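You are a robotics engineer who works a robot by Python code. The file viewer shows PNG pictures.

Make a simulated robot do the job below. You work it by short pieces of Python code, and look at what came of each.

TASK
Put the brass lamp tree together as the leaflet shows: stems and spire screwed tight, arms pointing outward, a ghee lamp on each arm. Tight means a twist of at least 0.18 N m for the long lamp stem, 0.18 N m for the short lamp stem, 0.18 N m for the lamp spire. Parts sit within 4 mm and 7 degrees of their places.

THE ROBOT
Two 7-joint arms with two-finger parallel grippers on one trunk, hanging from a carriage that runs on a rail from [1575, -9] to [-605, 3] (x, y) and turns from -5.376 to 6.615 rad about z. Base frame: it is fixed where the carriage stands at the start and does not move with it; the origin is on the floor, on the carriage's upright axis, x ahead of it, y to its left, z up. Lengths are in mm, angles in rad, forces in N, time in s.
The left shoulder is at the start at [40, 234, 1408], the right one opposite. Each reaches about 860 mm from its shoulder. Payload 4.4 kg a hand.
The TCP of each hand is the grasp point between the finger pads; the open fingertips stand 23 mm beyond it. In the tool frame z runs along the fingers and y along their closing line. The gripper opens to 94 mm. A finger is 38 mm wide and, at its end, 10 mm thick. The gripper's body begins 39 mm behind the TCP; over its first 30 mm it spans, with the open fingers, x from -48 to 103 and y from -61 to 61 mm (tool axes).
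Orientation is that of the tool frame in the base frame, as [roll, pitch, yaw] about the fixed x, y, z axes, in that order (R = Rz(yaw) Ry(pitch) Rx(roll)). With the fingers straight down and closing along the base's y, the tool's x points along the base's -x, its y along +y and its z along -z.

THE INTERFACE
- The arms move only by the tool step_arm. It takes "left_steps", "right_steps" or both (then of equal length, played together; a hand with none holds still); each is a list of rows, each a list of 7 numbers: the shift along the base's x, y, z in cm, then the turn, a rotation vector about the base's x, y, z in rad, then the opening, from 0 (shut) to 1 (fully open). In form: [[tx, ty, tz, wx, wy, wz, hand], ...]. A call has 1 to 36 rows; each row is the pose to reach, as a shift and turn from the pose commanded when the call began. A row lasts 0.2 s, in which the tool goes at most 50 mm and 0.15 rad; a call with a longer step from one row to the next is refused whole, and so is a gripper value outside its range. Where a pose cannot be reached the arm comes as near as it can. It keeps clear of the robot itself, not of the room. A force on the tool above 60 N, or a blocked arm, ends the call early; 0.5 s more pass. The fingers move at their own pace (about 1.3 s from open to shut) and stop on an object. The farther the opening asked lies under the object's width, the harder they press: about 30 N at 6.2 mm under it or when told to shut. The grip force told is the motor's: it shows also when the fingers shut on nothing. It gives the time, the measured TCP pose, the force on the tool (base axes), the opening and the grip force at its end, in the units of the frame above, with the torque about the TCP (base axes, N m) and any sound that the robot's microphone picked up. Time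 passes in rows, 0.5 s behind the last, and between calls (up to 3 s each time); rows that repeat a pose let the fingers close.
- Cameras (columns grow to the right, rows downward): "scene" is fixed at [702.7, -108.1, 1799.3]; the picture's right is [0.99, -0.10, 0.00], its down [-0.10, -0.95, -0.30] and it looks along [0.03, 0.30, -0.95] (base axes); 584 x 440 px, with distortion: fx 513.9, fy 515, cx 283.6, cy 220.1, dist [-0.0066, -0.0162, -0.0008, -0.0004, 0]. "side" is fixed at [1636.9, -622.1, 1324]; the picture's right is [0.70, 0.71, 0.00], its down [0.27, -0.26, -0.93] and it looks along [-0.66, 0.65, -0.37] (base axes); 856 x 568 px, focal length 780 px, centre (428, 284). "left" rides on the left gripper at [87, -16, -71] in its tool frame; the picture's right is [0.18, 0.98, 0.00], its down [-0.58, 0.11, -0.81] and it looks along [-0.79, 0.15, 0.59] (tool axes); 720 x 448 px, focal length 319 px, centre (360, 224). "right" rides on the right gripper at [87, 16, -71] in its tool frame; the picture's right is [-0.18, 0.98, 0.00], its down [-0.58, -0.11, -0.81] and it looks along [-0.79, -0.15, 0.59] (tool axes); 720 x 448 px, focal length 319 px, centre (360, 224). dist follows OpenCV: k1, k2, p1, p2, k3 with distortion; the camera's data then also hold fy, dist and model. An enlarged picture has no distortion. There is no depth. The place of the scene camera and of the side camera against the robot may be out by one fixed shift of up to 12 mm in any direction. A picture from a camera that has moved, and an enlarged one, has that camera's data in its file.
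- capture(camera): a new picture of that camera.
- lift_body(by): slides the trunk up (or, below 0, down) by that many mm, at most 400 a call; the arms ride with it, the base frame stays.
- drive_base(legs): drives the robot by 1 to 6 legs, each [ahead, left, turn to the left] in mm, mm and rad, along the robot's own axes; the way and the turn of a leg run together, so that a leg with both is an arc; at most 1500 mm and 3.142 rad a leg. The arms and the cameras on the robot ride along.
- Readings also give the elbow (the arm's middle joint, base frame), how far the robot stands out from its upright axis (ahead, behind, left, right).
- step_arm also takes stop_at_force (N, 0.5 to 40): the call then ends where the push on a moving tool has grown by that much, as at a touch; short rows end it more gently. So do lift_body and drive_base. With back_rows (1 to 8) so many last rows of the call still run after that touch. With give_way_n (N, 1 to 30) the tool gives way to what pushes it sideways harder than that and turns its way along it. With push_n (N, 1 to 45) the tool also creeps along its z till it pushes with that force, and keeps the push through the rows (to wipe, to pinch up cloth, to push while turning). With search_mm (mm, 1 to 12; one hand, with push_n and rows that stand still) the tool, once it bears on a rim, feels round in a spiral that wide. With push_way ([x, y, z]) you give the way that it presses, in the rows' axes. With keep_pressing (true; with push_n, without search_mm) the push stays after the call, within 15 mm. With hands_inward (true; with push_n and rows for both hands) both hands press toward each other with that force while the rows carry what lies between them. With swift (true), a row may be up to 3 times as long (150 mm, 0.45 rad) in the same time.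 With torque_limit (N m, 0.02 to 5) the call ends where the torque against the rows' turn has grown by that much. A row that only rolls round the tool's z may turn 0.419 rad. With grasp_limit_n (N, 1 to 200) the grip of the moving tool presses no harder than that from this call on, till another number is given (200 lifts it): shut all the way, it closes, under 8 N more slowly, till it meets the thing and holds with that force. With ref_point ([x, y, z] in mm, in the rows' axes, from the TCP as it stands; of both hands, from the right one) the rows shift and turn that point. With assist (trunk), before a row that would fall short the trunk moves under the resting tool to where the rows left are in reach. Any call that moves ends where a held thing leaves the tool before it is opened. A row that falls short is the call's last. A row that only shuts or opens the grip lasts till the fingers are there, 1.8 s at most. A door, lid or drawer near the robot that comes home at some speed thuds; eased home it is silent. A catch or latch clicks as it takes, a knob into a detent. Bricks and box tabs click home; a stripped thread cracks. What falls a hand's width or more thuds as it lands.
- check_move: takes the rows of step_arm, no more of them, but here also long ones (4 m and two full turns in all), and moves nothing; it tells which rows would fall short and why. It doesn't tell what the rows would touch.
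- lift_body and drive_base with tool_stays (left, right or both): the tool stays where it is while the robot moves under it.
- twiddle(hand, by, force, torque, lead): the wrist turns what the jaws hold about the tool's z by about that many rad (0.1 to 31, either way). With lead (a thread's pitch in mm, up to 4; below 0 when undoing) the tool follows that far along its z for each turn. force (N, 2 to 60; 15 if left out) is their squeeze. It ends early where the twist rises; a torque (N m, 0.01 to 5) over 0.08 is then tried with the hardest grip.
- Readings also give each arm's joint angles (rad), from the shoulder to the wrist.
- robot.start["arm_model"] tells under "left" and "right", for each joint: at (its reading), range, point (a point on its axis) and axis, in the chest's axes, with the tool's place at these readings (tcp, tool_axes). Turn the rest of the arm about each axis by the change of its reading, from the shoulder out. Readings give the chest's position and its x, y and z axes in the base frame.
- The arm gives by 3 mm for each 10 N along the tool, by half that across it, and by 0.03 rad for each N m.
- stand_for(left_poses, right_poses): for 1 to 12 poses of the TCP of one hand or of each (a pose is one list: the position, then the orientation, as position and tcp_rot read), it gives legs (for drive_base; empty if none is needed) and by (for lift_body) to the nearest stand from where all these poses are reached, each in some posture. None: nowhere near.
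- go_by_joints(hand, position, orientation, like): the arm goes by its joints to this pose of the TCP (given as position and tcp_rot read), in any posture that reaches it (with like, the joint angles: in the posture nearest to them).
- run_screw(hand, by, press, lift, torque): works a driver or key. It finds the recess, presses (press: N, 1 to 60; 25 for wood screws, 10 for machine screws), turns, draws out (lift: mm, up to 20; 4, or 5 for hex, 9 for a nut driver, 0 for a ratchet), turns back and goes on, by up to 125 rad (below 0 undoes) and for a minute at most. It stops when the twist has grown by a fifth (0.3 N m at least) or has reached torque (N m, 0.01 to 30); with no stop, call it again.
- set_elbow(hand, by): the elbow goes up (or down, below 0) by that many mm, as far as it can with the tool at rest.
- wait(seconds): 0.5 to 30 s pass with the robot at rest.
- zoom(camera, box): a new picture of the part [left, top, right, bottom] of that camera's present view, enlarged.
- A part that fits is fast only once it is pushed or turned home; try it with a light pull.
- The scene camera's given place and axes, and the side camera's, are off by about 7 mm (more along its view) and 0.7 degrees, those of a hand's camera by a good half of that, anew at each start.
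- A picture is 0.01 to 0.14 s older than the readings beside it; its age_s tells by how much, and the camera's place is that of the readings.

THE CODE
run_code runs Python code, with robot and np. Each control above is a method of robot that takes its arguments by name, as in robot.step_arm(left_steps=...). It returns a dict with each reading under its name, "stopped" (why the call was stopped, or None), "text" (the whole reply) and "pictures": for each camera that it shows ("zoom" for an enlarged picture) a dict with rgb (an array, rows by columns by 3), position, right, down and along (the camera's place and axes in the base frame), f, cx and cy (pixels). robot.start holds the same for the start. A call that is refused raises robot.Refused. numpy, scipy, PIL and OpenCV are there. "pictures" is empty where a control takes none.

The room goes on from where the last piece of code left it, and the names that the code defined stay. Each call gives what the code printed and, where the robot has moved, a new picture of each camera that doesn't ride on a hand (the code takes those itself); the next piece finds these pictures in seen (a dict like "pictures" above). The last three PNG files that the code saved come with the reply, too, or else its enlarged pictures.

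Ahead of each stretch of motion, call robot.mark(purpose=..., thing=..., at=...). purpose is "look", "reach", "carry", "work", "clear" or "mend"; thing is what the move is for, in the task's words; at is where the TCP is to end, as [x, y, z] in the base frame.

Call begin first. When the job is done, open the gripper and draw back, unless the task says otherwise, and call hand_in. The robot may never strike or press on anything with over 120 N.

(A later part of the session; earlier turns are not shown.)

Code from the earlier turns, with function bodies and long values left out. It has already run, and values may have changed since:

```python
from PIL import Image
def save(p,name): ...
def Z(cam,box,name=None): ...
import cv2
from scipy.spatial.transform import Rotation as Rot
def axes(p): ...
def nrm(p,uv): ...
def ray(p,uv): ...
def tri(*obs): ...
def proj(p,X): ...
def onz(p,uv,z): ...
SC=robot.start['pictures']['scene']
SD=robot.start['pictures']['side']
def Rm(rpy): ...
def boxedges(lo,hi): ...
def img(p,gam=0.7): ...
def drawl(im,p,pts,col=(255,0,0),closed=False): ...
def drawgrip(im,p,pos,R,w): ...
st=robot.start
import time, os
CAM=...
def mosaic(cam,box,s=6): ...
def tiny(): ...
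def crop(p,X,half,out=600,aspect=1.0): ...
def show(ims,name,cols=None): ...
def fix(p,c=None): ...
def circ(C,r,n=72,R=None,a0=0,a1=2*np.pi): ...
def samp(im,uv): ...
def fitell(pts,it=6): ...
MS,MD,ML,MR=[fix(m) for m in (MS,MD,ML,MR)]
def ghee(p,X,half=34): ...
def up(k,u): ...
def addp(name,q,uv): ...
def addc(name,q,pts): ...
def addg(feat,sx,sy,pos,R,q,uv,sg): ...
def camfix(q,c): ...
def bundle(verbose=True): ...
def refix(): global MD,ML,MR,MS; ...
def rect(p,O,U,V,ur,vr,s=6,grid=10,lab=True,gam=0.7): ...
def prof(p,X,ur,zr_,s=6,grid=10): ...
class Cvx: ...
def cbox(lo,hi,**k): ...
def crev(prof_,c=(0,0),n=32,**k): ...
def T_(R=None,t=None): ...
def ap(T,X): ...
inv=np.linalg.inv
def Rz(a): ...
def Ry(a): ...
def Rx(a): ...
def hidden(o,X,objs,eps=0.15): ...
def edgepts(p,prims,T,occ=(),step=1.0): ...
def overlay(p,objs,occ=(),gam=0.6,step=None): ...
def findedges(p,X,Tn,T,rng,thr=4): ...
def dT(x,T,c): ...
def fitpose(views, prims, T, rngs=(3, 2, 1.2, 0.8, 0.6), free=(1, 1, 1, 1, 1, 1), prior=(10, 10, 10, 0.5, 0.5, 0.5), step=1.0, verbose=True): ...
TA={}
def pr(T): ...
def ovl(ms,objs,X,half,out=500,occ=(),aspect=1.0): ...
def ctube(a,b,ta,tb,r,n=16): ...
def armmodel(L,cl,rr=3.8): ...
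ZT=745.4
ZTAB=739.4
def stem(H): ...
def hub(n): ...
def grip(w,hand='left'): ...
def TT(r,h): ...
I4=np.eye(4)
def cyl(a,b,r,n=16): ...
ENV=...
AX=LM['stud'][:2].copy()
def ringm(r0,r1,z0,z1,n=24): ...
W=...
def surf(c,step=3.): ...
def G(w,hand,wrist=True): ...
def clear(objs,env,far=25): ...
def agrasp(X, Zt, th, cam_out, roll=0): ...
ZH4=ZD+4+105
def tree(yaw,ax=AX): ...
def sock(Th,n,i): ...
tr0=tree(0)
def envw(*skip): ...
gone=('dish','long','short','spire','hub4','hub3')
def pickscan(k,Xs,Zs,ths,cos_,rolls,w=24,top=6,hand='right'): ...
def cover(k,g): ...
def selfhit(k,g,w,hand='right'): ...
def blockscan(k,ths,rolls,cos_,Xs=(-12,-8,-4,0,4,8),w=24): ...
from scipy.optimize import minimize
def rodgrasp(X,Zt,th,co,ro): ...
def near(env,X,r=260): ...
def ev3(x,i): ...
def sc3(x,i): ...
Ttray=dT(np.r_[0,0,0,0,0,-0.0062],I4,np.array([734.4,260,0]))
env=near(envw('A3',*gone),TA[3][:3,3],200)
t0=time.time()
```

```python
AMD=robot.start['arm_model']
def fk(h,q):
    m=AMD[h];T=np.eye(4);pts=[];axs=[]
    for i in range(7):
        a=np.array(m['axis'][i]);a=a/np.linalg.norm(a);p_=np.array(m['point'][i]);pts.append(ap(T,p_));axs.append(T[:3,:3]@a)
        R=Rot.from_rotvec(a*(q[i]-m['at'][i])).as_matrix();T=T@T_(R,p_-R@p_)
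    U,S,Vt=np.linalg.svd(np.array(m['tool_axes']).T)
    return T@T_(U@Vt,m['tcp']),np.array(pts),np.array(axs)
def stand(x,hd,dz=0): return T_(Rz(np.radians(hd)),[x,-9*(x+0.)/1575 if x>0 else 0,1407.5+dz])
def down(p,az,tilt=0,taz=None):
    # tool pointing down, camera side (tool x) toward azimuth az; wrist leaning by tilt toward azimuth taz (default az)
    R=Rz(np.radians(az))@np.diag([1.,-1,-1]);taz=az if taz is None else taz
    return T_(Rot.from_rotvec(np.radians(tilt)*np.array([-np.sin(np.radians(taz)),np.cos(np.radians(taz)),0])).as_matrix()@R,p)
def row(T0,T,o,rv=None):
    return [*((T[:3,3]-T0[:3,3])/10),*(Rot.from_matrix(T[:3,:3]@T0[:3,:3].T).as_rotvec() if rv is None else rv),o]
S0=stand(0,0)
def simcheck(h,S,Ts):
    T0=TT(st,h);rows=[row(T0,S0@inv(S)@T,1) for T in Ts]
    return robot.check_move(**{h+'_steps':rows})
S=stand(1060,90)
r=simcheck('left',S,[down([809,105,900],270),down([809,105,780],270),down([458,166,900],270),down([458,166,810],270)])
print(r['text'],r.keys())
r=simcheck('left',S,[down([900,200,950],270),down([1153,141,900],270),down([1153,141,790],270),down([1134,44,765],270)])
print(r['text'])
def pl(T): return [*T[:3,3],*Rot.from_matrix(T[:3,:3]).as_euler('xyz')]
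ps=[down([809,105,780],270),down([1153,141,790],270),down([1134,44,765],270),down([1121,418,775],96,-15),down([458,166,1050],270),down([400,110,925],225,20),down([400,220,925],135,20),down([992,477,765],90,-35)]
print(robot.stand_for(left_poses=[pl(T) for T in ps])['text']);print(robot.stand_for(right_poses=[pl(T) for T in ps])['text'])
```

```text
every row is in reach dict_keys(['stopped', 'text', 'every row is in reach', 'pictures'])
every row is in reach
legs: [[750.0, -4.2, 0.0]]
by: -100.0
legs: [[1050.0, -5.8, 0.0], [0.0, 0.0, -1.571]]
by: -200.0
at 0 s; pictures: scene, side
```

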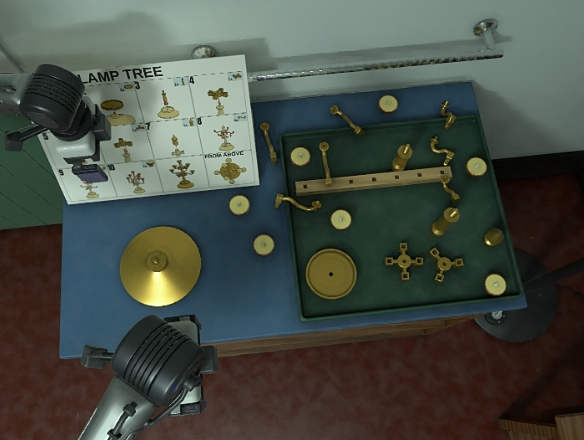

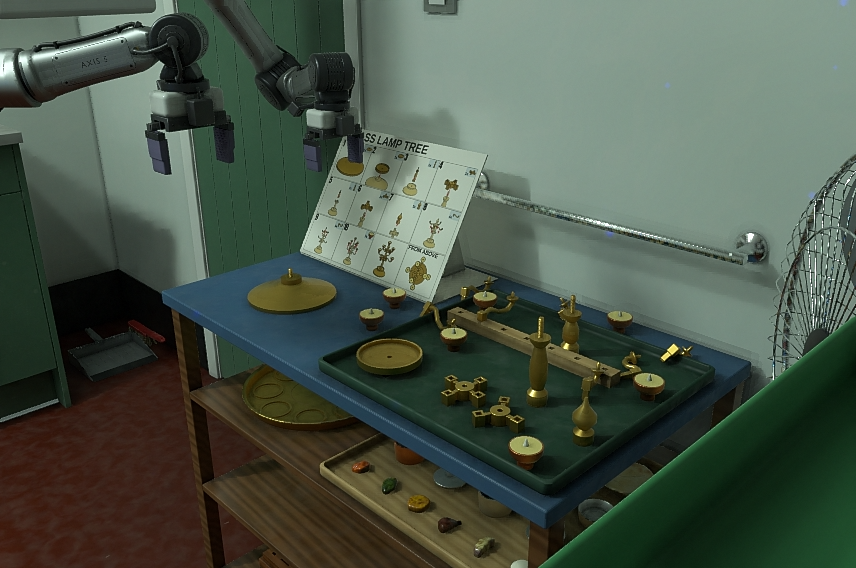

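```python
def ik(h,Tc,q0,qn=None,it=60,wn=0.15):
    rg=np.array(AMD[h]['range']);q=np.array(q0,float);qn=np.array([0.3,0.5,-0.3,1.6,0.4,-1.4,0]) if qn is None else qn
    for _ in range(it):
        T,pts,axs=fk(h,q);e=np.r_[(Tc[:3,3]-T[:3,3])/300,Rot.from_matrix(Tc[:3,:3]@T[:3,:3].T).as_rotvec()]
        J=np.vstack([np.cross(axs,T[:3,3]-pts).T/300,axs.T]);Jp=J.T@inv(J@J.T+1e-4*np.eye(6))
        g=-(q-qn)*[0.3,1,0.3,0,0.1,0,0]+6*np.maximum(0,0.35-(q-rg[:,0]))-6*np.maximum(0,0.35-(rg[:,1]-q))
        dq=Jp@e+wn*(np.eye(7)-Jp@J)@g;dq*=min(1,0.4/np.abs(dq).max());q=np.clip(q+dq,rg[:,0],rg[:,1])
        if np.abs(dq).max()<2e-3: break
    T,pts,_=fk(h,q);return q,np.linalg.norm(Tc[:3,3]-T[:3,3])+300*np.linalg.norm(Rot.from_matrix(Tc[:3,:3]@T[:3,:3].T).as_rotvec()),pts
def ikbest(h,Tc):
    best=None;rg=np.array(AMD[h]['range'])
    for j7 in(0,2.3,-2.3):
        q,e,pts=ik(h,Tc,[0.3,0.5,-0.3,1.6,0.4,-1.4,j7]);m=np.minimum(q-rg[:,0],rg[:,1]-q)
        sc=m[:6].min()-e
        if best is None or sc>best[0]: best=(sc,q,e,pts,m)
        if e<1: break
    return best
def poses(psi):
    Th=T_(Rz(np.radians(psi)),[*AX,ZH4]);D={}
    D['dish']=down([809,105,780],270);D['spire']=down([1153,141,790],270);D['L1']=down([1134,44,765],270);D['L2']=down([1154,300,765],270);D['L3']=down([992,477,765],90,-40)
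    D['A5']=TA[5]@agrasp(-4,4,-45,1,-15);D['A4']=TA[4]@agrasp(-10,3,-15,1,0);D['A2']=TA[2]@agrasp(-6,6,-40,1,0);D['A1']=TA[1]@agrasp(38,-3,17,1);D['A3']=TA[3]@agrasp(-10,2,0,1)
    D['low']=down([*AX,810],270);D['top']=down([*AX,1090],270)
    for i in range(4): D['s%d'%i]=sock(Th,4,i)@agrasp(38,-3,18,1)
    return D
for h,x,hd,dz in(('left',1050,90,-20),('left',1000,75,-20),('left',1020,80,-60),('right',560,90,-20),('right',600,105,-20)):
    S=stand(x,hd,dz);print(h,x,hd,dz)
    for k,T in poses(45).items():
        sc,q,e,pts,m=ikbest(h,inv(S)@T);print('   ',k,q.round(1),'err',round(e),'marg',m[:6].min().round(2),'elbow',ap(S,pts[3]).round(0))
SCf=fix(dict(SC,cam='scene'));SDf=fix(dict(SD,cam='side'))
print('fan base',onz(SCf,(520,297),20),'shelf',[onz(SCf,(540,405),z) for z in(300,700,1100)])
for uv in((775,330),(830,175),(856,160),(856,320),(545,567)):
    o,d=ray(SDf,uv);print(uv,[(o+d*t).round(0) for t in(300,600,900,1100)])
tiny()
```

```text
left 1050 90 -20
    dish [-0.6  0.5 -0.5  1.9  0.1 -1.2  0.7] err 0 marg 0.57 elbow [ 633. -122. 1098.]
    spire [-0.1 -0.  -1.2  1.5 -0.1 -1.5  1.2] err 0 marg 0.37 elbow [ 856.   18. 1014.]
    L1 [-0.3  0.  -1.2  1.5 -0.2 -1.4  1.2] err 0 marg 0.42 elbow [ 836.  -51. 1022.]
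    L2 [ 0.3 -0.1 -1.1  1.1  0.2 -1.3  1.1] err 0 marg 0.29 elbow [ 887.  146. 1036.]
    L3 [ 0.3  0.1 -0.9  1.1 -0.4 -0.8 -2. ] err 0 marg 0.52 elbow [ 795.  155. 1032.]
    A5 [ 0.5 -0.2 -1.2  0.9  0.1 -1.3 -2.1] err 0 marg 0.23 elbow [ 910.  217. 1073.]
    A4 [ 0.1  0.4 -0.7  1.4  0.8 -0.7 -2.1] err 0 marg 0.83 elbow [ 679.   90. 1042.]
    A2 [-0.1  0.6 -0.5  1.6  0.1 -0.8 -2.4] err 0 marg 0.9 elbow [ 613.   19. 1071.]
    A1 [ 0.2  0.4 -0.6  1.4  0.6 -1.6 -2.7] err 0 marg 0.39 elbow [ 692.  121. 1044.]
    A3 [ 0.1  0.5 -0.7  1.4  0.5 -1.8  1.7] err 0 marg 0.21 elbow [ 647.  106. 1060.]
    low [-0.5  0.6  0.4  1.5  0.8 -1.2 -0.4] err 0 marg 0.61 elbow [ 589.  -96. 1117.]
    top [-0.8  0.7  1.   2.1  1.1 -1.8 -0.2] err 0 marg 0.23 elbow [ 544. -144. 1199.]
    s0 [-0.5  0.7  0.3  1.9  0.5 -1.7  2.4] err 0 marg 0.28 elbow [ 564.  -68. 1128.]
    s1 [-0.4  0.9  0.4  1.4  1.1 -1.6 -2.8] err 0 marg 0.36 elbow [ 515.  -23. 1169.]
    s2 [-0.6  0.5  0.9  1.6  1.1 -1.5 -1.6] err 0 marg 0.47 elbow [ 616. -134. 1117.]
    s3 [-0.8  0.3  0.7  2.1  0.5 -1.2  0.4] err 0 marg 0.32 elbow [ 691. -212. 1132.]
left 1000 75 -20
    dish [-0.6  0.6 -0.6  2.  -0.  -1.1  1.1] err 0 marg 0.51 elbow [ 563.  -30. 1110.]
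    spire [ 0.  -0.1 -1.2  1.4 -0.  -1.5  1.4] err 0 marg 0.34 elbow [ 836.   93. 1015.]
    L1 [-0.2 -0.1 -1.2  1.4 -0.2 -1.4  1.5] err 0 marg 0.34 elbow [ 820.   30. 1019.]
    L2 [ 0.3 -0.1 -1.   1.1  0.2 -1.3  1.2] err 0 marg 0.33 elbow [ 865.  189. 1033.]
    L3 [ 0.2  0.2 -0.9  1.2 -0.4 -0.9 -1.8] err 0 marg 0.63 elbow [ 750.  204. 1030.]
    A5 [ 0.5 -0.1 -1.   1.   0.1 -1.4 -2. ] err 0 marg 0.32 elbow [ 885.  251. 1062.]
    A4 [-0.1  0.5 -0.6  1.6  0.6 -0.6 -1.7] err 0 marg 0.93 elbow [ 617.  146. 1055.]
    A2 [-0.4  0.7 -0.4  1.7 -0.  -0.9 -2. ] err 0 marg 0.77 elbow [ 548.   75. 1096.]
    A1 [-0.   0.5 -0.5  1.5  0.6 -1.6 -2.4] err 0 marg 0.44 elbow [ 636.  160. 1049.]
    A3 [-0.1  0.6 -0.6  1.5  0.7 -1.7  2. ] err 0 marg 0.27 elbow [ 583.  158. 1076.]
    low [-0.8  0.4  0.6  1.6  0.8 -1.1 -0.3] err 0 marg 0.31 elbow [ 567.  -91. 1142.]
    top [-1.   0.3  1.2  2.3  1.  -1.8 -0.3] err 0 marg 0.16 elbow [ 568. -133. 1179.]
    s0 [-0.8  0.5  0.5  2.   0.5 -1.7  2.4] err 0 marg 0.32 elbow [ 546.  -66. 1144.]
    s1 [-0.8  0.6  0.8  1.6  1.1 -1.6 -2.7] err 0 marg 0.35 elbow [ 502.  -29. 1171.]
    s2 [-0.8  0.2  1.2  1.7  1.1 -1.5 -1.6] err 0 marg 0.32 elbow [ 617. -128. 1134.]
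    s3 [-0.9 -0.1  0.9  2.2  0.5 -1.1  0.3] err 0 marg 0.22 elbow [ 725. -189. 1147.]
left 1020 80 -60
    dish [-0.7  0.6 -0.5  2.1  0.  -1.2  0.9] err 0 marg 0.42 elbow [ 574.  -74. 1083.]
    spire [-0.  -0.  -1.2  1.6 -0.  -1.6  1.3] err 0 marg 0.38 elbow [834.  70. 974.]
    L1 [-0.2 -0.  -1.2  1.6 -0.2 -1.5  1.4] err 0 marg 0.4 elbow [814.   0. 979.]
    L2 [ 0.2 -0.1 -1.   1.3  0.2 -1.5  1.2] err 0 marg 0.34 elbow [861. 168. 990.]
    L3 [ 0.2  0.2 -0.9  1.4 -0.3 -1.  -1.9] err 0 marg 0.65 elbow [745. 184. 992.]
    A5 [ 0.5 -0.1 -1.1  1.1  0.1 -1.5 -2. ] err 0 marg 0.34 elbow [ 877.  239. 1019.]
    A4 [-0.   0.5 -0.6  1.7  0.6 -0.7 -1.8] err 0 marg 0.83 elbow [ 626.  116. 1015.]
    A2 [-0.3  0.7 -0.4  1.8  0.1 -1.  -2.1] err 0 marg 0.67 elbow [ 558.   44. 1059.]
    A1 [ 0.1  0.5 -0.6  1.6  0.7 -1.7 -2.4] err 0 marg 0.34 elbow [ 636.  147. 1015.]
    A3 [ 0.1  0.8 -0.8  1.6  0.8 -1.8  2. ] err 0 marg 0.23 elbow [ 568.  160. 1061.]
    low [-0.8  0.5  0.6  1.7  0.8 -1.2 -0.3] err 0 marg 0.34 elbow [ 575. -109. 1104.]
    top [-1.   0.5  1.2  2.2  1.2 -1.9 -0.2] err 0 marg 0.12 elbow [ 546. -135. 1161.]
    s0 [-0.8  0.7  0.5  2.1  0.6 -1.7  2.5] err 0 marg 0.27 elbow [ 524.  -67. 1130.]
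    s1 [-0.8  0.8  0.8  1.6  1.1 -1.7 -2.7] err 0 marg 0.3 elbow [ 498.  -37. 1147.]
    s2 [-0.8  0.3  1.2  1.7  1.2 -1.6 -1.6] err 0 marg 0.35 elbow [ 613. -139. 1098.]
    s3 [-0.9 -0.   1.   2.2  0.6 -1.3  0.2] err 0 marg 0.27 elbow [ 733. -192. 1090.]
right 560 90 -20
    dish [-0.6  0.6 -0.5  1.9  0.1 -1.2  0.7] err 0 marg 0.56 elbow [ 980. -123. 1102.]
    spire [-0.6  0.6  0.3  1.4  0.8 -1.1 -0.4] err 0 marg 0.56 elbow [1021. -104. 1123.]
    L1 [-0.8  0.6  0.3  1.4  0.9 -0.9 -0.4] err 0 marg 0.35 elbow [1015. -159. 1155.]
    L2 [-0.1  0.7  0.   1.   0.8 -1.1 -0.4] err 0 marg 0.91 elbow [1029.   48. 1095.]
    L3 [ 0.2  0.7 -0.7  1.1  0.4 -0.3 -2.5] err 0 marg 1.05 elbow [1018.  122. 1097.]
    A5 [ 0.2  0.6  0.1  0.8  0.9 -1.1  2.6] err 0 marg 0.76 elbow [1008.  134. 1094.]
    A4 [-0.1  0.1 -0.1  1.4 -0.5 -1.1  2.7] err 0 marg 0.54 elbow [ 845.   40. 1015.]
    A2 [-0.   0.4 -0.8  1.6 -0.  -1.  -2.4] err 0 marg 0.84 elbow [ 933.   55. 1039.]
    A1 [ 0.2  0.5 -0.7  1.4  0.7 -1.6 -2.7] err 0 marg 0.44 elbow [ 957.  122. 1059.]
    A3 [ 0.1  0.3 -0.6  1.4  0.9 -1.6 -0.8] err 0 marg 0.41 elbow [ 905.  101. 1034.]
    low [-0.  -0.  -1.2  1.5 -0.  -1.5  1.2] err 0 marg 0.37 elbow [ 755.   38. 1014.]
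    top [ 1.1 -0.1 -1.7  2.2  1.1 -1.8  2.3] err 0 marg 0.23 elbow [ 720.  354. 1201.]
    s0 [ 0.2  0.2 -1.1  1.9  0.6 -1.7 -1.1] err 0 marg 0.32 elbow [ 847.  136. 1029.]
    s1 [ 0.7 -0.2 -1.6  1.4  0.9 -1.8 -2.3] err 0 marg 0.22 elbow [ 695.  259. 1101.]
    s2 [-0.3 -0.3 -1.2  1.6 -0.7 -1.8  1.8] err 0 marg 0.12 elbow [ 664.  -60. 1049.]
    s3 [-0.2  0.2 -1.2  2.1 -0.3 -1.6  0.4] err 0 marg 0.38 elbow [ 846.  -43. 1024.]
right 600 105 -20
    dish [-0.7  0.6 -0.6  2.   0.  -1.1  1. ] err 0 marg 0.46 elbow [1045.  -35. 1120.]
    spire [-0.8  0.4  0.6  1.5  0.8 -1.  -0.4] err 0 marg 0.3 elbow [1029.  -94. 1143.]
    L1 [-0.9  0.2  0.7  1.5  0.8 -0.9 -0.6] err 0 marg 0.25 elbow [ 972. -142. 1142.]
    L2 [-0.5  0.7  0.3  1.2  0.9 -1.  -0.2] err 0 marg 0.65 elbow [1073.   47. 1118.]
    L3 [-0.2  0.8 -0.4  1.3 -0.  -0.3 -2.1] err 0 marg 0.97 elbow [1063.  140. 1107.]
    A5 [-0.2  0.5  0.5  1.1  0.9 -1.2  2.7] err 0 marg 0.85 elbow [1025.  115. 1076.]
    A4 [-0.2  0.   0.2  1.6 -0.5 -1.1  2.7] err 0 marg 0.44 elbow [ 852.   41. 1017.]
    A2 [-0.1  0.5 -0.7  1.7 -0.1 -1.  -2.1] err 0 marg 0.79 elbow [ 981.  116. 1051.]
    A1 [-0.1  0.6 -0.4  1.6  0.7 -1.5 -2.5] err 0 marg 0.47 elbow [ 995.  144. 1061.]
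    A3 [-0.1  0.4 -0.5  1.5  1.  -1.5 -0.6] err 0 marg 0.54 elbow [ 958.  140. 1042.]
    low [ 0.  -0.  -1.1  1.5  0.  -1.5  1.4] err 0 marg 0.38 elbow [ 776.  106. 1014.]
    top [ 1.1 -0.  -1.7  2.2  1.1 -1.8  2.4] err 0 marg 0.25 elbow [ 685.  397. 1204.]
    s0 [ 0.1  0.2 -1.   2.   0.5 -1.7 -0.9] err 0 marg 0.34 elbow [ 860.  181. 1024.]
    s1 [ 0.7 -0.1 -1.5  1.5  0.9 -1.8 -2.1] err 0 marg 0.24 elbow [ 692.  302. 1099.]
    s2 [-0.2 -0.3 -1.1  1.6 -0.6 -1.9  2.1] err 0 marg 0.07 elbow [ 687.   14. 1044.]
    s3 [-0.2  0.2 -1.2  2.1 -0.3 -1.6  0.6] err 0 marg 0.4 elbow [ 866.   45. 1018.]
fan base [1529.28   96.85   20.  ] shelf [array([1380.07, -232.07,  300.  ]), array([1197.86, -197.02,  700.  ]), array([1015.65, -161.96, 1100.  ])]
(775, 330) [array([1550., -363., 1207.]), array([1458., -102., 1090.]), array([1365.,  158.,  973.]), array([1304.,  331.,  894.])]
(830, 175) [array([1552., -344., 1260.]), array([1462.,  -65., 1195.]), array([1373.,  214., 1130.]), array([1313.,  399., 1087.])]
(856, 160) [array([1558., -341., 1266.]), array([1475.,  -59., 1206.]), array([1391.,  223., 1147.]), array([1335.,  411., 1108.])]
(856, 320) [array([1572., -353., 1215.]), array([1501.,  -82., 1105.]), array([1431.,  188.,  996.]), array([1384.,  368.,  922.])]
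(545, 567) [array([1512., -439., 1127.]), array([1383., -254.,  929.]), array([1253.,  -70.,  731.]), array([1167.,   53.,  599.])]
at 0 s; pictures: t.png
```

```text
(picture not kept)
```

```python
f1=Z('side',[656,120,856,420],'a.png');f1['cam']='side';f1=fix(f1)
f2=Z('scene',[440,200,584,440],'b.png');f2['cam']='scene';f2=fix(f2)
f3=Z('right',[300,150,540,300],'c.png');f3['cam']='right';f3=fix(f3)
```

```text
at 0 s; pictures: a.png, b.png, c.png
```

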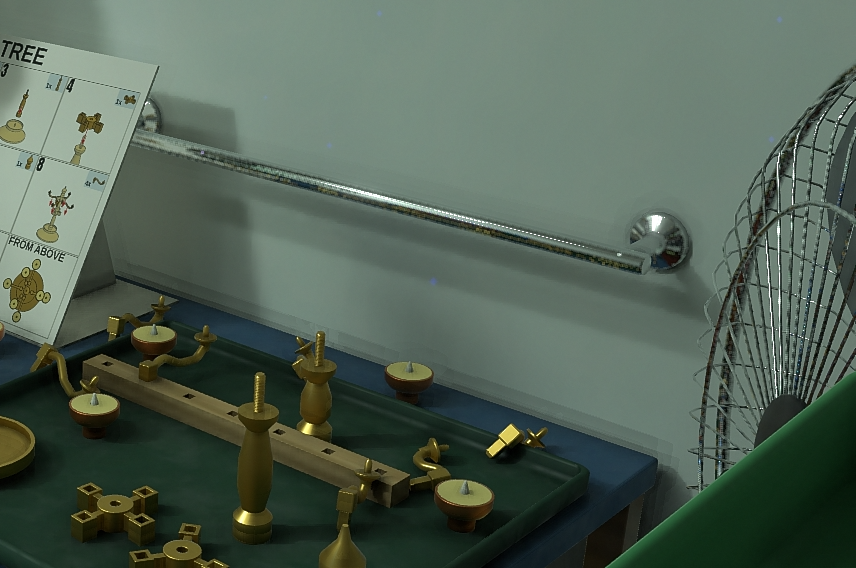

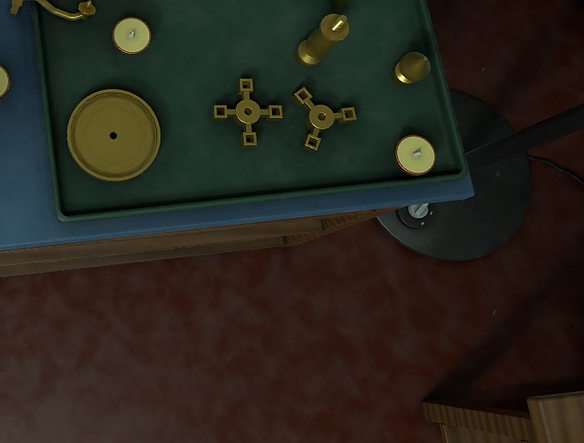

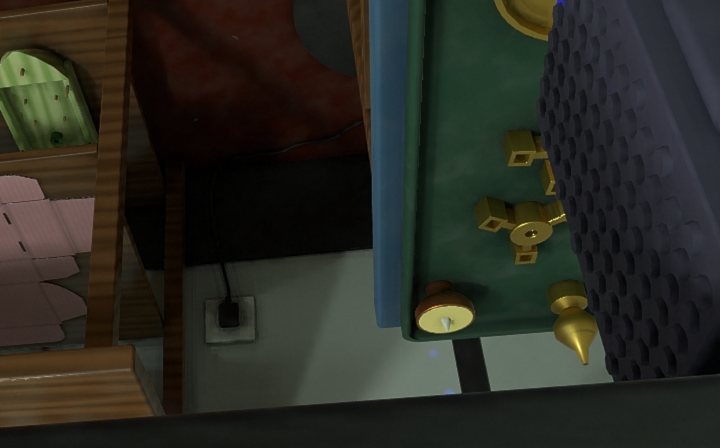

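```python
def vert(*obs):
    A=[];b=[]
    for p,uv in obs:
        o,d=ray(p,uv);n=np.array([-d[1],d[0]]);n/=np.linalg.norm(n);A.append(n);b.append(n@o[:2])
    return np.linalg.lstsq(np.array(A),np.array(b),rcond=None)[0]
print('pole',vert((f2,(570,122)),(f3,(472,365))),'base',onz(f2,(445,178),30))
print('shelf post',vert((f2,(470,420)),(f3,(108,200))),onz(f2,(425,410),0),onz(f3,(130,0),0))
xy=vert((f2,(470,420)),(f3,(108,200)))
o,d=ray(f3,(132,347));print('top corner',[ (o+d*(x-o[0])/d[0]).round(0) for x in(1250,1350,1450)],tri((f3,(132,347)),(f2,(528,398))))
for uv in((700,400),(790,150),(856,70),(790,430)):
    o,d=ray(f1,uv);print(uv,[(o+d*(y-o[1])/d[1]).round(0) for y in(-100,0,100,200)])
tiny()
```

```text
pole [1528.88  116.96] base [1494.96   98.62   30.  ]
shelf post [1066.71 -210.28] [1371.98 -298.07    0.  ] [1434.34 -296.93    0.  ]
top corner [array([1250., -230.,  711.]), array([1350., -254.,  655.]), array([1450., -278.,  599.])] (array([1206.42, -218.58,  735.08]), [0.75, 0.75])
(700, 400) [array([1456., -100., 1088.]), array([1420.,    0., 1042.]), array([1385.,  100.,  997.]), array([1349.,  200.,  952.])]
(790, 150) [array([1471., -100., 1187.]), array([1438.,    0., 1161.]), array([1406.,  100., 1134.]), array([1373.,  200., 1108.])]
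(856, 70) [array([1487., -100., 1217.]), array([1457.,    0., 1196.]), array([1427.,  100., 1176.]), array([1397.,  200., 1155.])]
(790, 430) [array([1489., -100., 1087.]), array([1459.,    0., 1041.]), array([1430.,  100.,  996.]), array([1400.,  200.,  950.])]
at 0 s; pictures: t.png
```

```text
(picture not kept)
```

```python
S=stand(1035,90)
def lookat_tool(p,az,pitch):
    z=np.array([np.cos(np.radians(az))*np.cos(np.radians(pitch)),np.sin(np.radians(az))*np.cos(np.radians(pitch)),-np.sin(np.radians(pitch))])
    x=np.array([0,0,1.])-z*z[2];x/=np.linalg.norm(x);return T_(np.c_[x,np.cross(z,x),z],p)
for p_,az,pi_ in(([950,340,1360],190,15),([930,360,1340],195,15),([900,370,1330],195,12)):
    Tp=lookat_tool(p_,az,pi_)
    for qn in([1.1,0.0,-0.8,2,0,-1,0],):
      for j7 in(0,2,-2):
        q,e,pts=ik('right',inv(S)@Tp,[1.1,0.1,-0.9,1.9,0.5,-1,j7],np.array(qn),wn=0.05);print(p_,q.round(2),round(e,1),'elbow',ap(S,pts[3]).round(0),'wrist',ap(S,pts[5]).round(0))
for k,T in poses(45).items():
    if k in('spire','L1','L2','A5','top','s1','s2','s3'):
        mid=down([(T[0,3]+800)/2,200,1000],270)
        print(k,simcheck('left',S,[down([809,105,900],270),mid,T])['text'][:300])
tiny()
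```

```text
[950, 340, 1360] [ 1.8   0.5  -1.84  2.21 -0.21  0.07 -1.31] 0.0 elbow [1422.  370. 1478.] wrist [1104.  367. 1402.]
[950, 340, 1360] [ 0.6  -0.08 -0.5   2.21  1.29 -1.53  2.86] 0.0 elbow [1224.  266. 1115.] wrist [1104.  367. 1402.]
[950, 340, 1360] [ 1.14  0.44 -1.13  2.21  1.55 -0.69 -3.  ] 85.8 elbow [1405.  358. 1274.] wrist [1104.  367. 1402.]
[930, 360, 1340] [ 1.69  0.44 -1.78  2.07 -0.34  0.22 -1.26] 0.0 elbow [1402.  384. 1442.] wrist [1081.  400. 1382.]
[930, 360, 1340] [ 0.68  0.02 -0.62  2.07  1.42 -1.36  2.73] 0.0 elbow [1259.  289. 1132.] wrist [1081.  401. 1382.]
[930, 360, 1340] [ 0.87  0.23 -0.85  2.07  1.56 -1.04 -3.  ] 155.9 elbow [1331.  329. 1183.] wrist [1081.  400. 1382.]
[900, 370, 1330] [ 1.58  0.37 -1.71  1.99 -0.41  0.23 -1.24] 0.0 elbow [1377.  394. 1408.] wrist [1053.  411. 1364.]
[900, 370, 1330] [ 0.67 -0.02 -0.66  1.99  1.41 -1.28  2.66] 0.0 elbow [1242.  285. 1129.] wrist [1053.  411. 1364.]
[900, 370, 1330] [ 0.86  0.18 -0.9   1.99  1.56 -0.97 -3.  ] 177.2 elbow [1311.  330. 1180.] wrist [1053.  411. 1364.]
spire every row is in reach
L1 every row is in reach
L2 every row is in reach
A5 left hand would fall short: row 3 (row 3: the arm would meet the robot's body; short by 91.0 mm and 0.82 rad; another posture of the arm reaches the last pose; with assist the robot looks for a place from which the rows are in reach)
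top every row is in reach
s1 every row is in reach
s2 every row is in reach
s3 every row is in reach
at 0 s; pictures: scene, side, t.png
```

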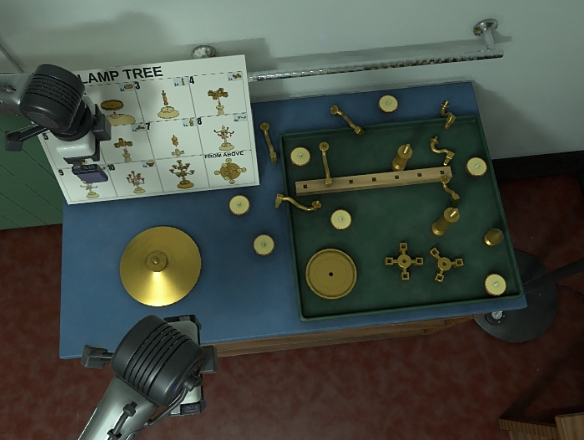

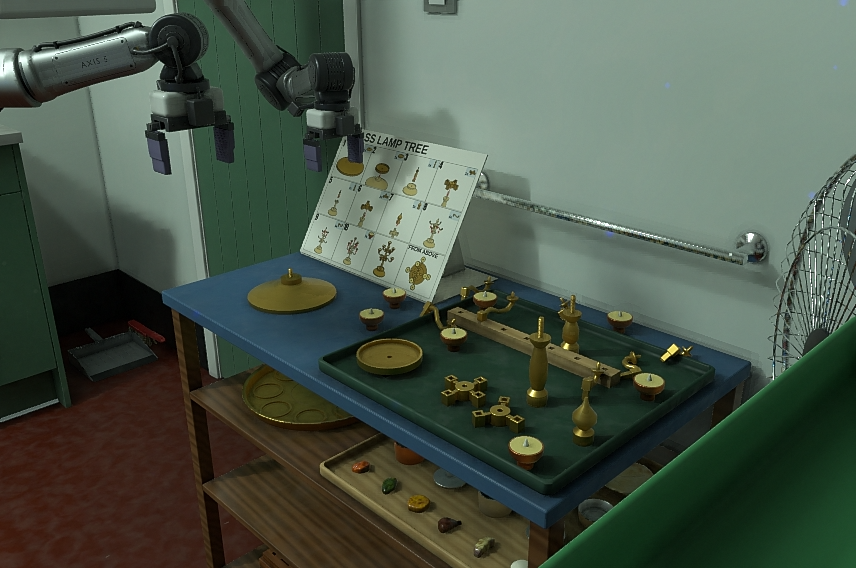

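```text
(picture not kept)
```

```python
last=robot.start
def cur(h='left'): return TT(last,h)
def opening(h='left'): return last[h+'_gripper_width']
def rep(r,h='left'):
    global last; last=r
    print('t',r['t'],'stop:',r['stopped'],'| pos',np.array(r[h+'_position']),'F',np.array(r[h+'_force']),'M',np.array(r[h+'_torque']),'w',r[h+'_gripper_width'],'gf',r[h+'_gripper_force'],'q',np.array(r[h+'_joint angles']),'elb',np.round(r[h+'_elbow']))
    known=('t:','left_','right_','trunk travel','robot x','stands out','chest ')
    ex=[l for l in r['text'].split('\n') if l.strip() and not l.startswith(known)]
    if ex: print('   >>',' | '.join(ex))
    return r
def plan(wps,T0=None,w0=None,sm=2.0,wmax=0.135):
    # wps: (pose, opening mm, speed mm/row)
    T0=cur() if T0 is None else T0;w0=CMDW[0] if w0 is None else w0
    us=[0];Ps=[T0[:3,3]];Q=[Rot.from_matrix(T0[:3,:3]).as_quat()];Ws=[w0];Tp=T0
    for T,w,v in wps:
        rv=Rot.from_matrix(T[:3,:3]@Tp[:3,:3].T).as_rotvec();du=max(np.linalg.norm(T[:3,3]-Tp[:3,3])/v,np.linalg.norm(rv)/(wmax*min(1,v/20)),abs(w-Ws[-1])/14,0.05)
        n=max(2,int(du*10));u0=us[-1];wp=Ws[-1]
        for s in np.arange(1,n+1)/n:
            q=(Rot.from_rotvec(rv*s)*Rot.from_matrix(Tp[:3,:3])).as_quat();q*=np.sign(q@Q[-1])
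            us.append(u0+du*s);Ps.append(Tp[:3,3]*(1-s)+T[:3,3]*s);Q.append(q);Ws.append(wp+(w-wp)*s)
        Tp=T
    A=np.c_[np.array(Ps),np.array(Q),Ws];U=us[-1]+sm;N=int(np.ceil(U));out=[]
    for k in range(1,N+1):
        uu=np.linspace(k*U/N-sm,k*U/N,21);a=np.array([np.interp(uu,us,A[:,j]).mean() for j in range(8)])
        out.append((T_(Rot.from_quat(a[3:7]).as_matrix(),a[:3]),a[7]))
    return out
CMDW=[94.]
def torows(pl_,T0):
    rows=[];prev=np.zeros(3)
    for T,w in pl_:
        rv=Rot.from_matrix(T[:3,:3]@T0[:3,:3].T).as_rotvec();a=np.linalg.norm(rv)
        if a>1e-6:
            alt=rv*(a-2*np.pi)/a
            if np.linalg.norm(alt-prev)<np.linalg.norm(rv-prev): rv=alt
        prev=rv;rows.append([float(x) for x in (*((T[:3,3]-T0[:3,3])/10),*rv,np.clip(w/94,0,1))])
    return rows
HELD=[None]   # (name, pose in the tool)
def pathclear(pl_,skip=(),wfix=None,T0=None):
    env=envw(*skip,*([HELD[0][0]] if HELD[0] else []));bg=(99,);bh=(99,);Tp=cur() if T0 is None else T0
    for k,(T,w) in enumerate(pl_):
        for s in(0.5,1):
            Tm=T_((Rot.from_rotvec(Rot.from_matrix(T[:3,:3]@Tp[:3,:3].T).as_rotvec()*s)).as_matrix()@Tp[:3,:3],Tp[:3,3]*(1-s)+T[:3,3]*s)
            c=clear([(G(w if wfix is None else wfix,'left'),Tm)],env,far=min(bg[0],40))
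            if c[1]: bg=c+(k,)
            if HELD[0] and 2<=k:
                c=clear([(W[HELD[0][0]][0],Tm@HELD[0][1])],env,far=min(bh[0],40))
                if c[1]: bh=c+(k,)
        Tp=T
    return bg,bh
def go(wps,need=3,skip=(),dry=False,chk=True,sm=2.0,hold=0,**kw):
    pl_=plan(wps,sm=sm);pl_+=[pl_[-1]]*hold
    bg,bh=pathclear(pl_,skip,wfix=opening() if HELD[0] else None);print('rows',len(pl_),'clear grip',bg,'held',bh)
    if chk and len(pl_)<=36:
        c=robot.check_move(left_steps=torows(pl_,cur()))['text']
        if 'every row' not in c: print(c);raise RuntimeError('reach')
    if dry: return pl_
    if min(bg[0],bh[0])<need: raise RuntimeError('too close')
    T0=cur()
    for i in range(0,len(pl_),36):
        part=pl_[i:i+36];r=robot.step_arm(left_steps=torows(part,T0),**kw);T0=part[-1][0];CMDW[0]=part[-1][1];rep(r)
        if r['stopped']: break
    e=inv(wps[-1][0])@cur();print('   off',cur()[:3,3]-wps[-1][0][:3,3],np.degrees(Rot.from_matrix(cur()[:3,:3]@wps[-1][0][:3,:3].T).as_rotvec()))
    return r
def upz(T,dz): return T_(None,[0,0,dz])@T
Tp=lookat_tool([950,310,1360],190,18);q,e,pts=ik('right',inv(S)@Tp,[1.7,0.5,-1.8,2.2,-0.2,0,-1.3],np.array([1.6,0.5,-1.8,2,0,0,0]),wn=0.02);print(q,e,ap(S,pts[3]),ap(S,pts[5]))
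Tp0=S0@inv(S)@Tp
robot.mark(purpose='clear',thing='idle right hand, out of the way of the wall and the work',at=list(Tp0[:3,3]))
r=robot.go_by_joints(hand='right',position=list(Tp0[:3,3]),orientation=pl(Tp0)[3:],like=[float(x) for x in q]);rep(r,'right');print(r['stands out'])
```

```text
[ 1.9   0.47 -1.9   2.3  -0.18 -0.02 -1.28] 0.0007659337840683325 [1411.84  366.63 1509.33] [1101.74  336.73 1410.05]
t 3.3 stop: None | pos [ 315.5   84.6 1360. ] F [ 0.1 -0.1  0.7] M [ 0.01 -0.03  0.04] w 94.2 gf 0.1 q [ 1.9   0.47 -1.9   2.3  -0.28 -0.02 -1.19] elb [ 374. -375. 1509.]
[451.0, 94.0, 507.0, 449.0]
at 3 s; pictures: scene, side
```

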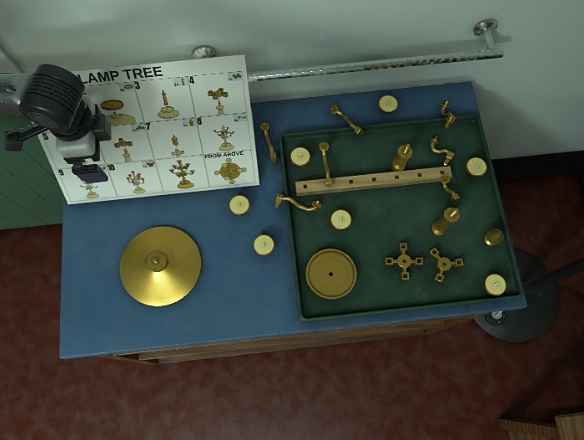

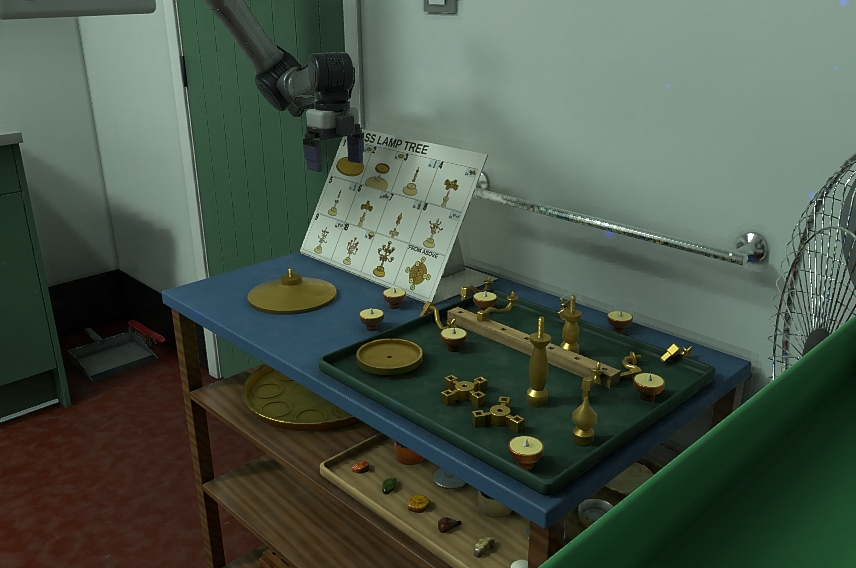

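```python
Th=down([808.8,100,870],270);Th0=S0@inv(S)@Th
robot.mark(purpose='reach',thing='lamp dish',at=list(Th[:3,3]))
r=go([(Th0,55,45)],need=15);print(r['stands out'],r['chest position'])
```

```text
rows 10 clear grip (99,) held (99,)
t 6.4 stop: None | pos [106.4 228.1 870.8] F [ 0.5  0.9 -0.4] M [ 0.02 -0.02  0.  ] w 55.4 gf 0.0 q [-0.7   0.48 -0.39  2.19  0.09 -1.36  0.59] elb [-152.  399. 1133.]
   >> left joints allow a turn about the tool's z of: [5.236, -1.571]
   off [0.49 1.9  0.8 ] [-0.03 -0.17  0.09]
[442.0, 236.0, 474.0, 448.0] [0.5, -1.3, 1407.2]
at 6 s; pictures: scene, side
```

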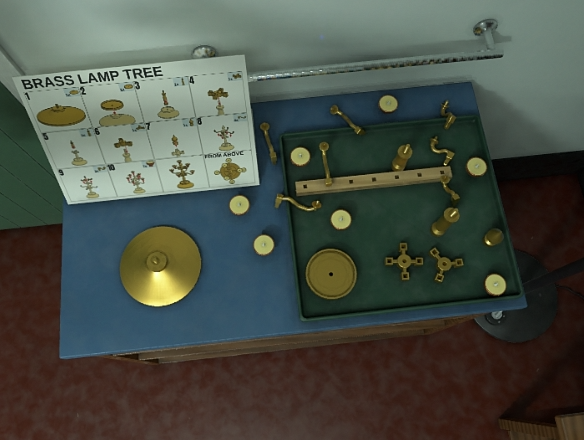

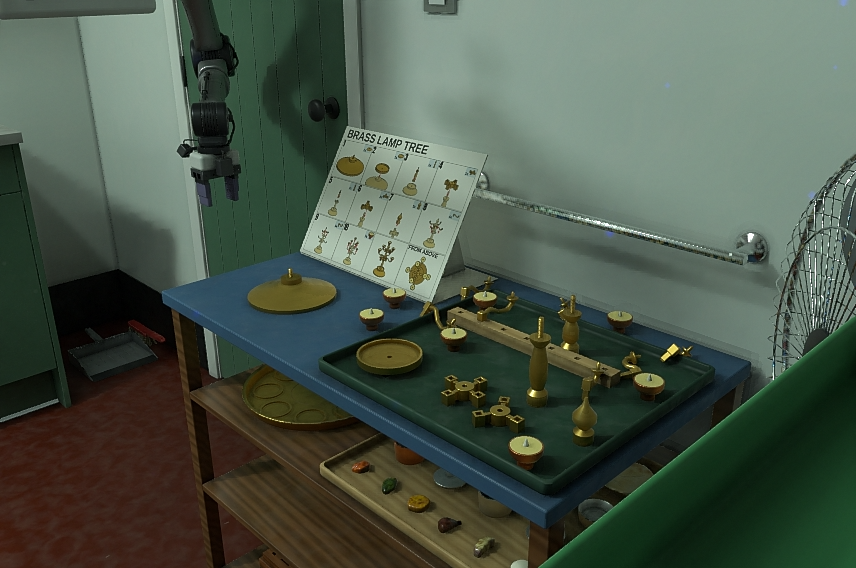

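```python
Z('scene',[20,70,160,205],'a.png')
r=robot.drive_base(legs=[[0,0,np.pi/2],[0,-1035,0]]);rep(r);print(r['robot x, y, heading'],r['stands out'],r['chest position'],r['right_position'])
pl1=robot.capture(camera='left')['pictures']['left'];save(pl1,'b.png');save(robot.capture(camera='right')['pictures']['right'],'c.png')
```

```text
t 15.7 stop: None | pos [808.3 110.4 871. ] F [ 0.6  0.4 -0.3] M [-0.02  0.03 -0.03] w 55.5 gf 0.1 q [-0.7   0.48 -0.39  2.19  0.09 -1.36  0.59] elb [ 630. -145. 1131.]
[1035.0, -5.0, 1.528] [442.0, 236.0, 474.0, 449.0] [1030.8, -4.9, 1408.2] [959.9, 313.7, 1360.3]
at 16 s; pictures: scene, side, a.png, b.png, c.png
```

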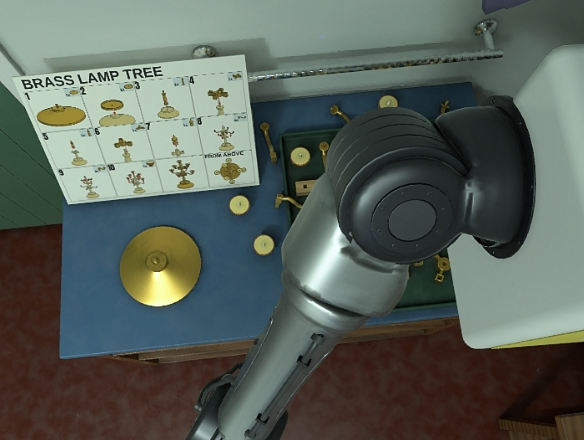

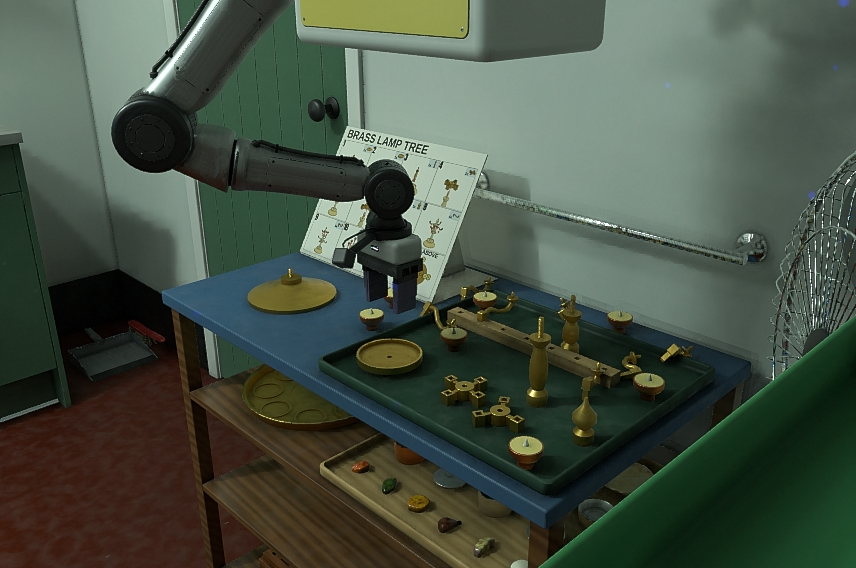

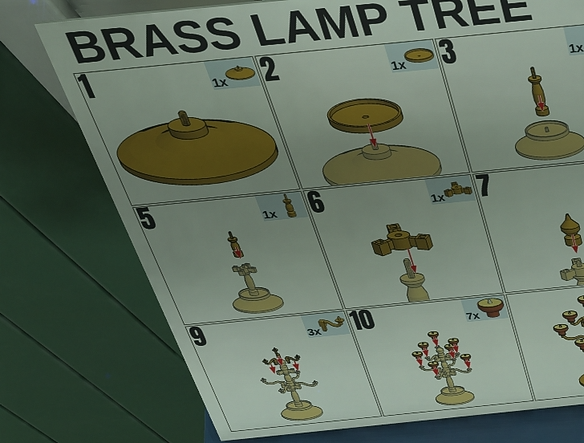

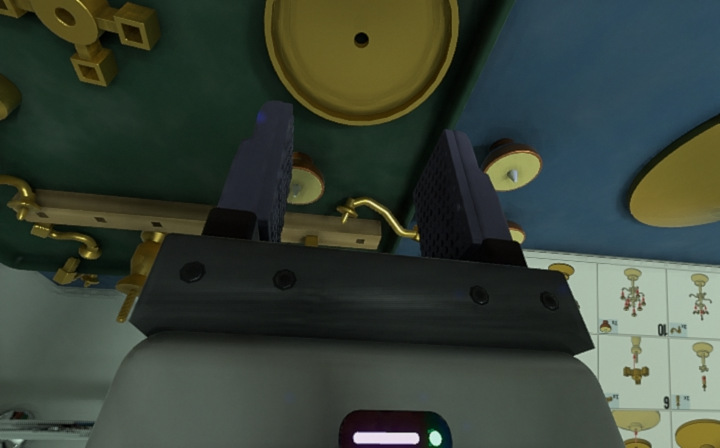

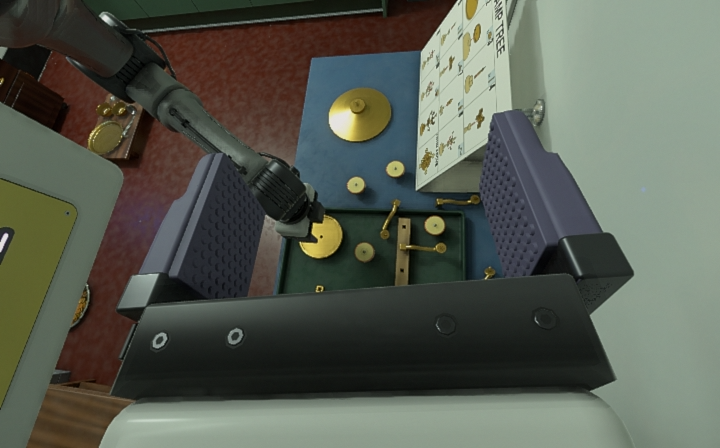

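```python
def snap(cam,box=None,s=3):
    if box is None:
        p=robot.capture(camera=cam)['pictures'][cam];p['cam']=cam;return fix(p)
    return fix(mosaic(cam,box,s))
def around(cam,X,half,smax=6):
    # one zoom of the region about the points X
    c=CAM[cam];p0=robot.capture(camera=cam)['pictures'][cam] if cam in('left','right') else (SC if cam=='scene' else SD);p0=fix(dict(p0,cam=cam))
    X=np.atleast_2d(X);uv=proj(p0,X);d=((X-p0['position'])@p0['along']).min();h=half*c['f']/d
    l,t=uv.min(0)-h;r_,b=uv.max(0)+h;w=min(max(r_-l,(b-t)*c['W']/c['H'],c['W']/smax),c['W']);hh=w*c['H']/c['W']
    l=np.clip((l+r_-w)/2,0,c['W']-w);t=np.clip((t+b-hh)/2,0,c['H']-hh)
    p=Z(cam,[float(l),float(t),float(l+w),float(t+hh)]);p['cam']=cam;return fix(p)
def allobj(*skip): return [v for k,v in W.items() if k not in skip]
def gocc(): return [(G(opening(),'left'),cur())]
ML1=snap('left',[0,0,720,260],3)
im=overlay(ML1,[W[k] for k in('dish','hub4','L7','L5','A3','A7','base')],gocc());Image.fromarray(cv2.resize(im,None,fx=0.75,fy=0.75,interpolation=cv2.INTER_AREA)).save('a.png')
g1=around('side',cur()[:3,3]+[0,0,20],60);show([overlay(g1,[(grip(opening()),cur())])],'b.png')
MR1=snap('right',[270,60,490,290],6);show([cv2.resize(overlay(MR1,allobj(),gocc()),None,fx=0.6,fy=0.6,interpolation=cv2.INTER_AREA)],'c.png')
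```

```text
at 16 s; pictures: a.png, b.png, c.png
```

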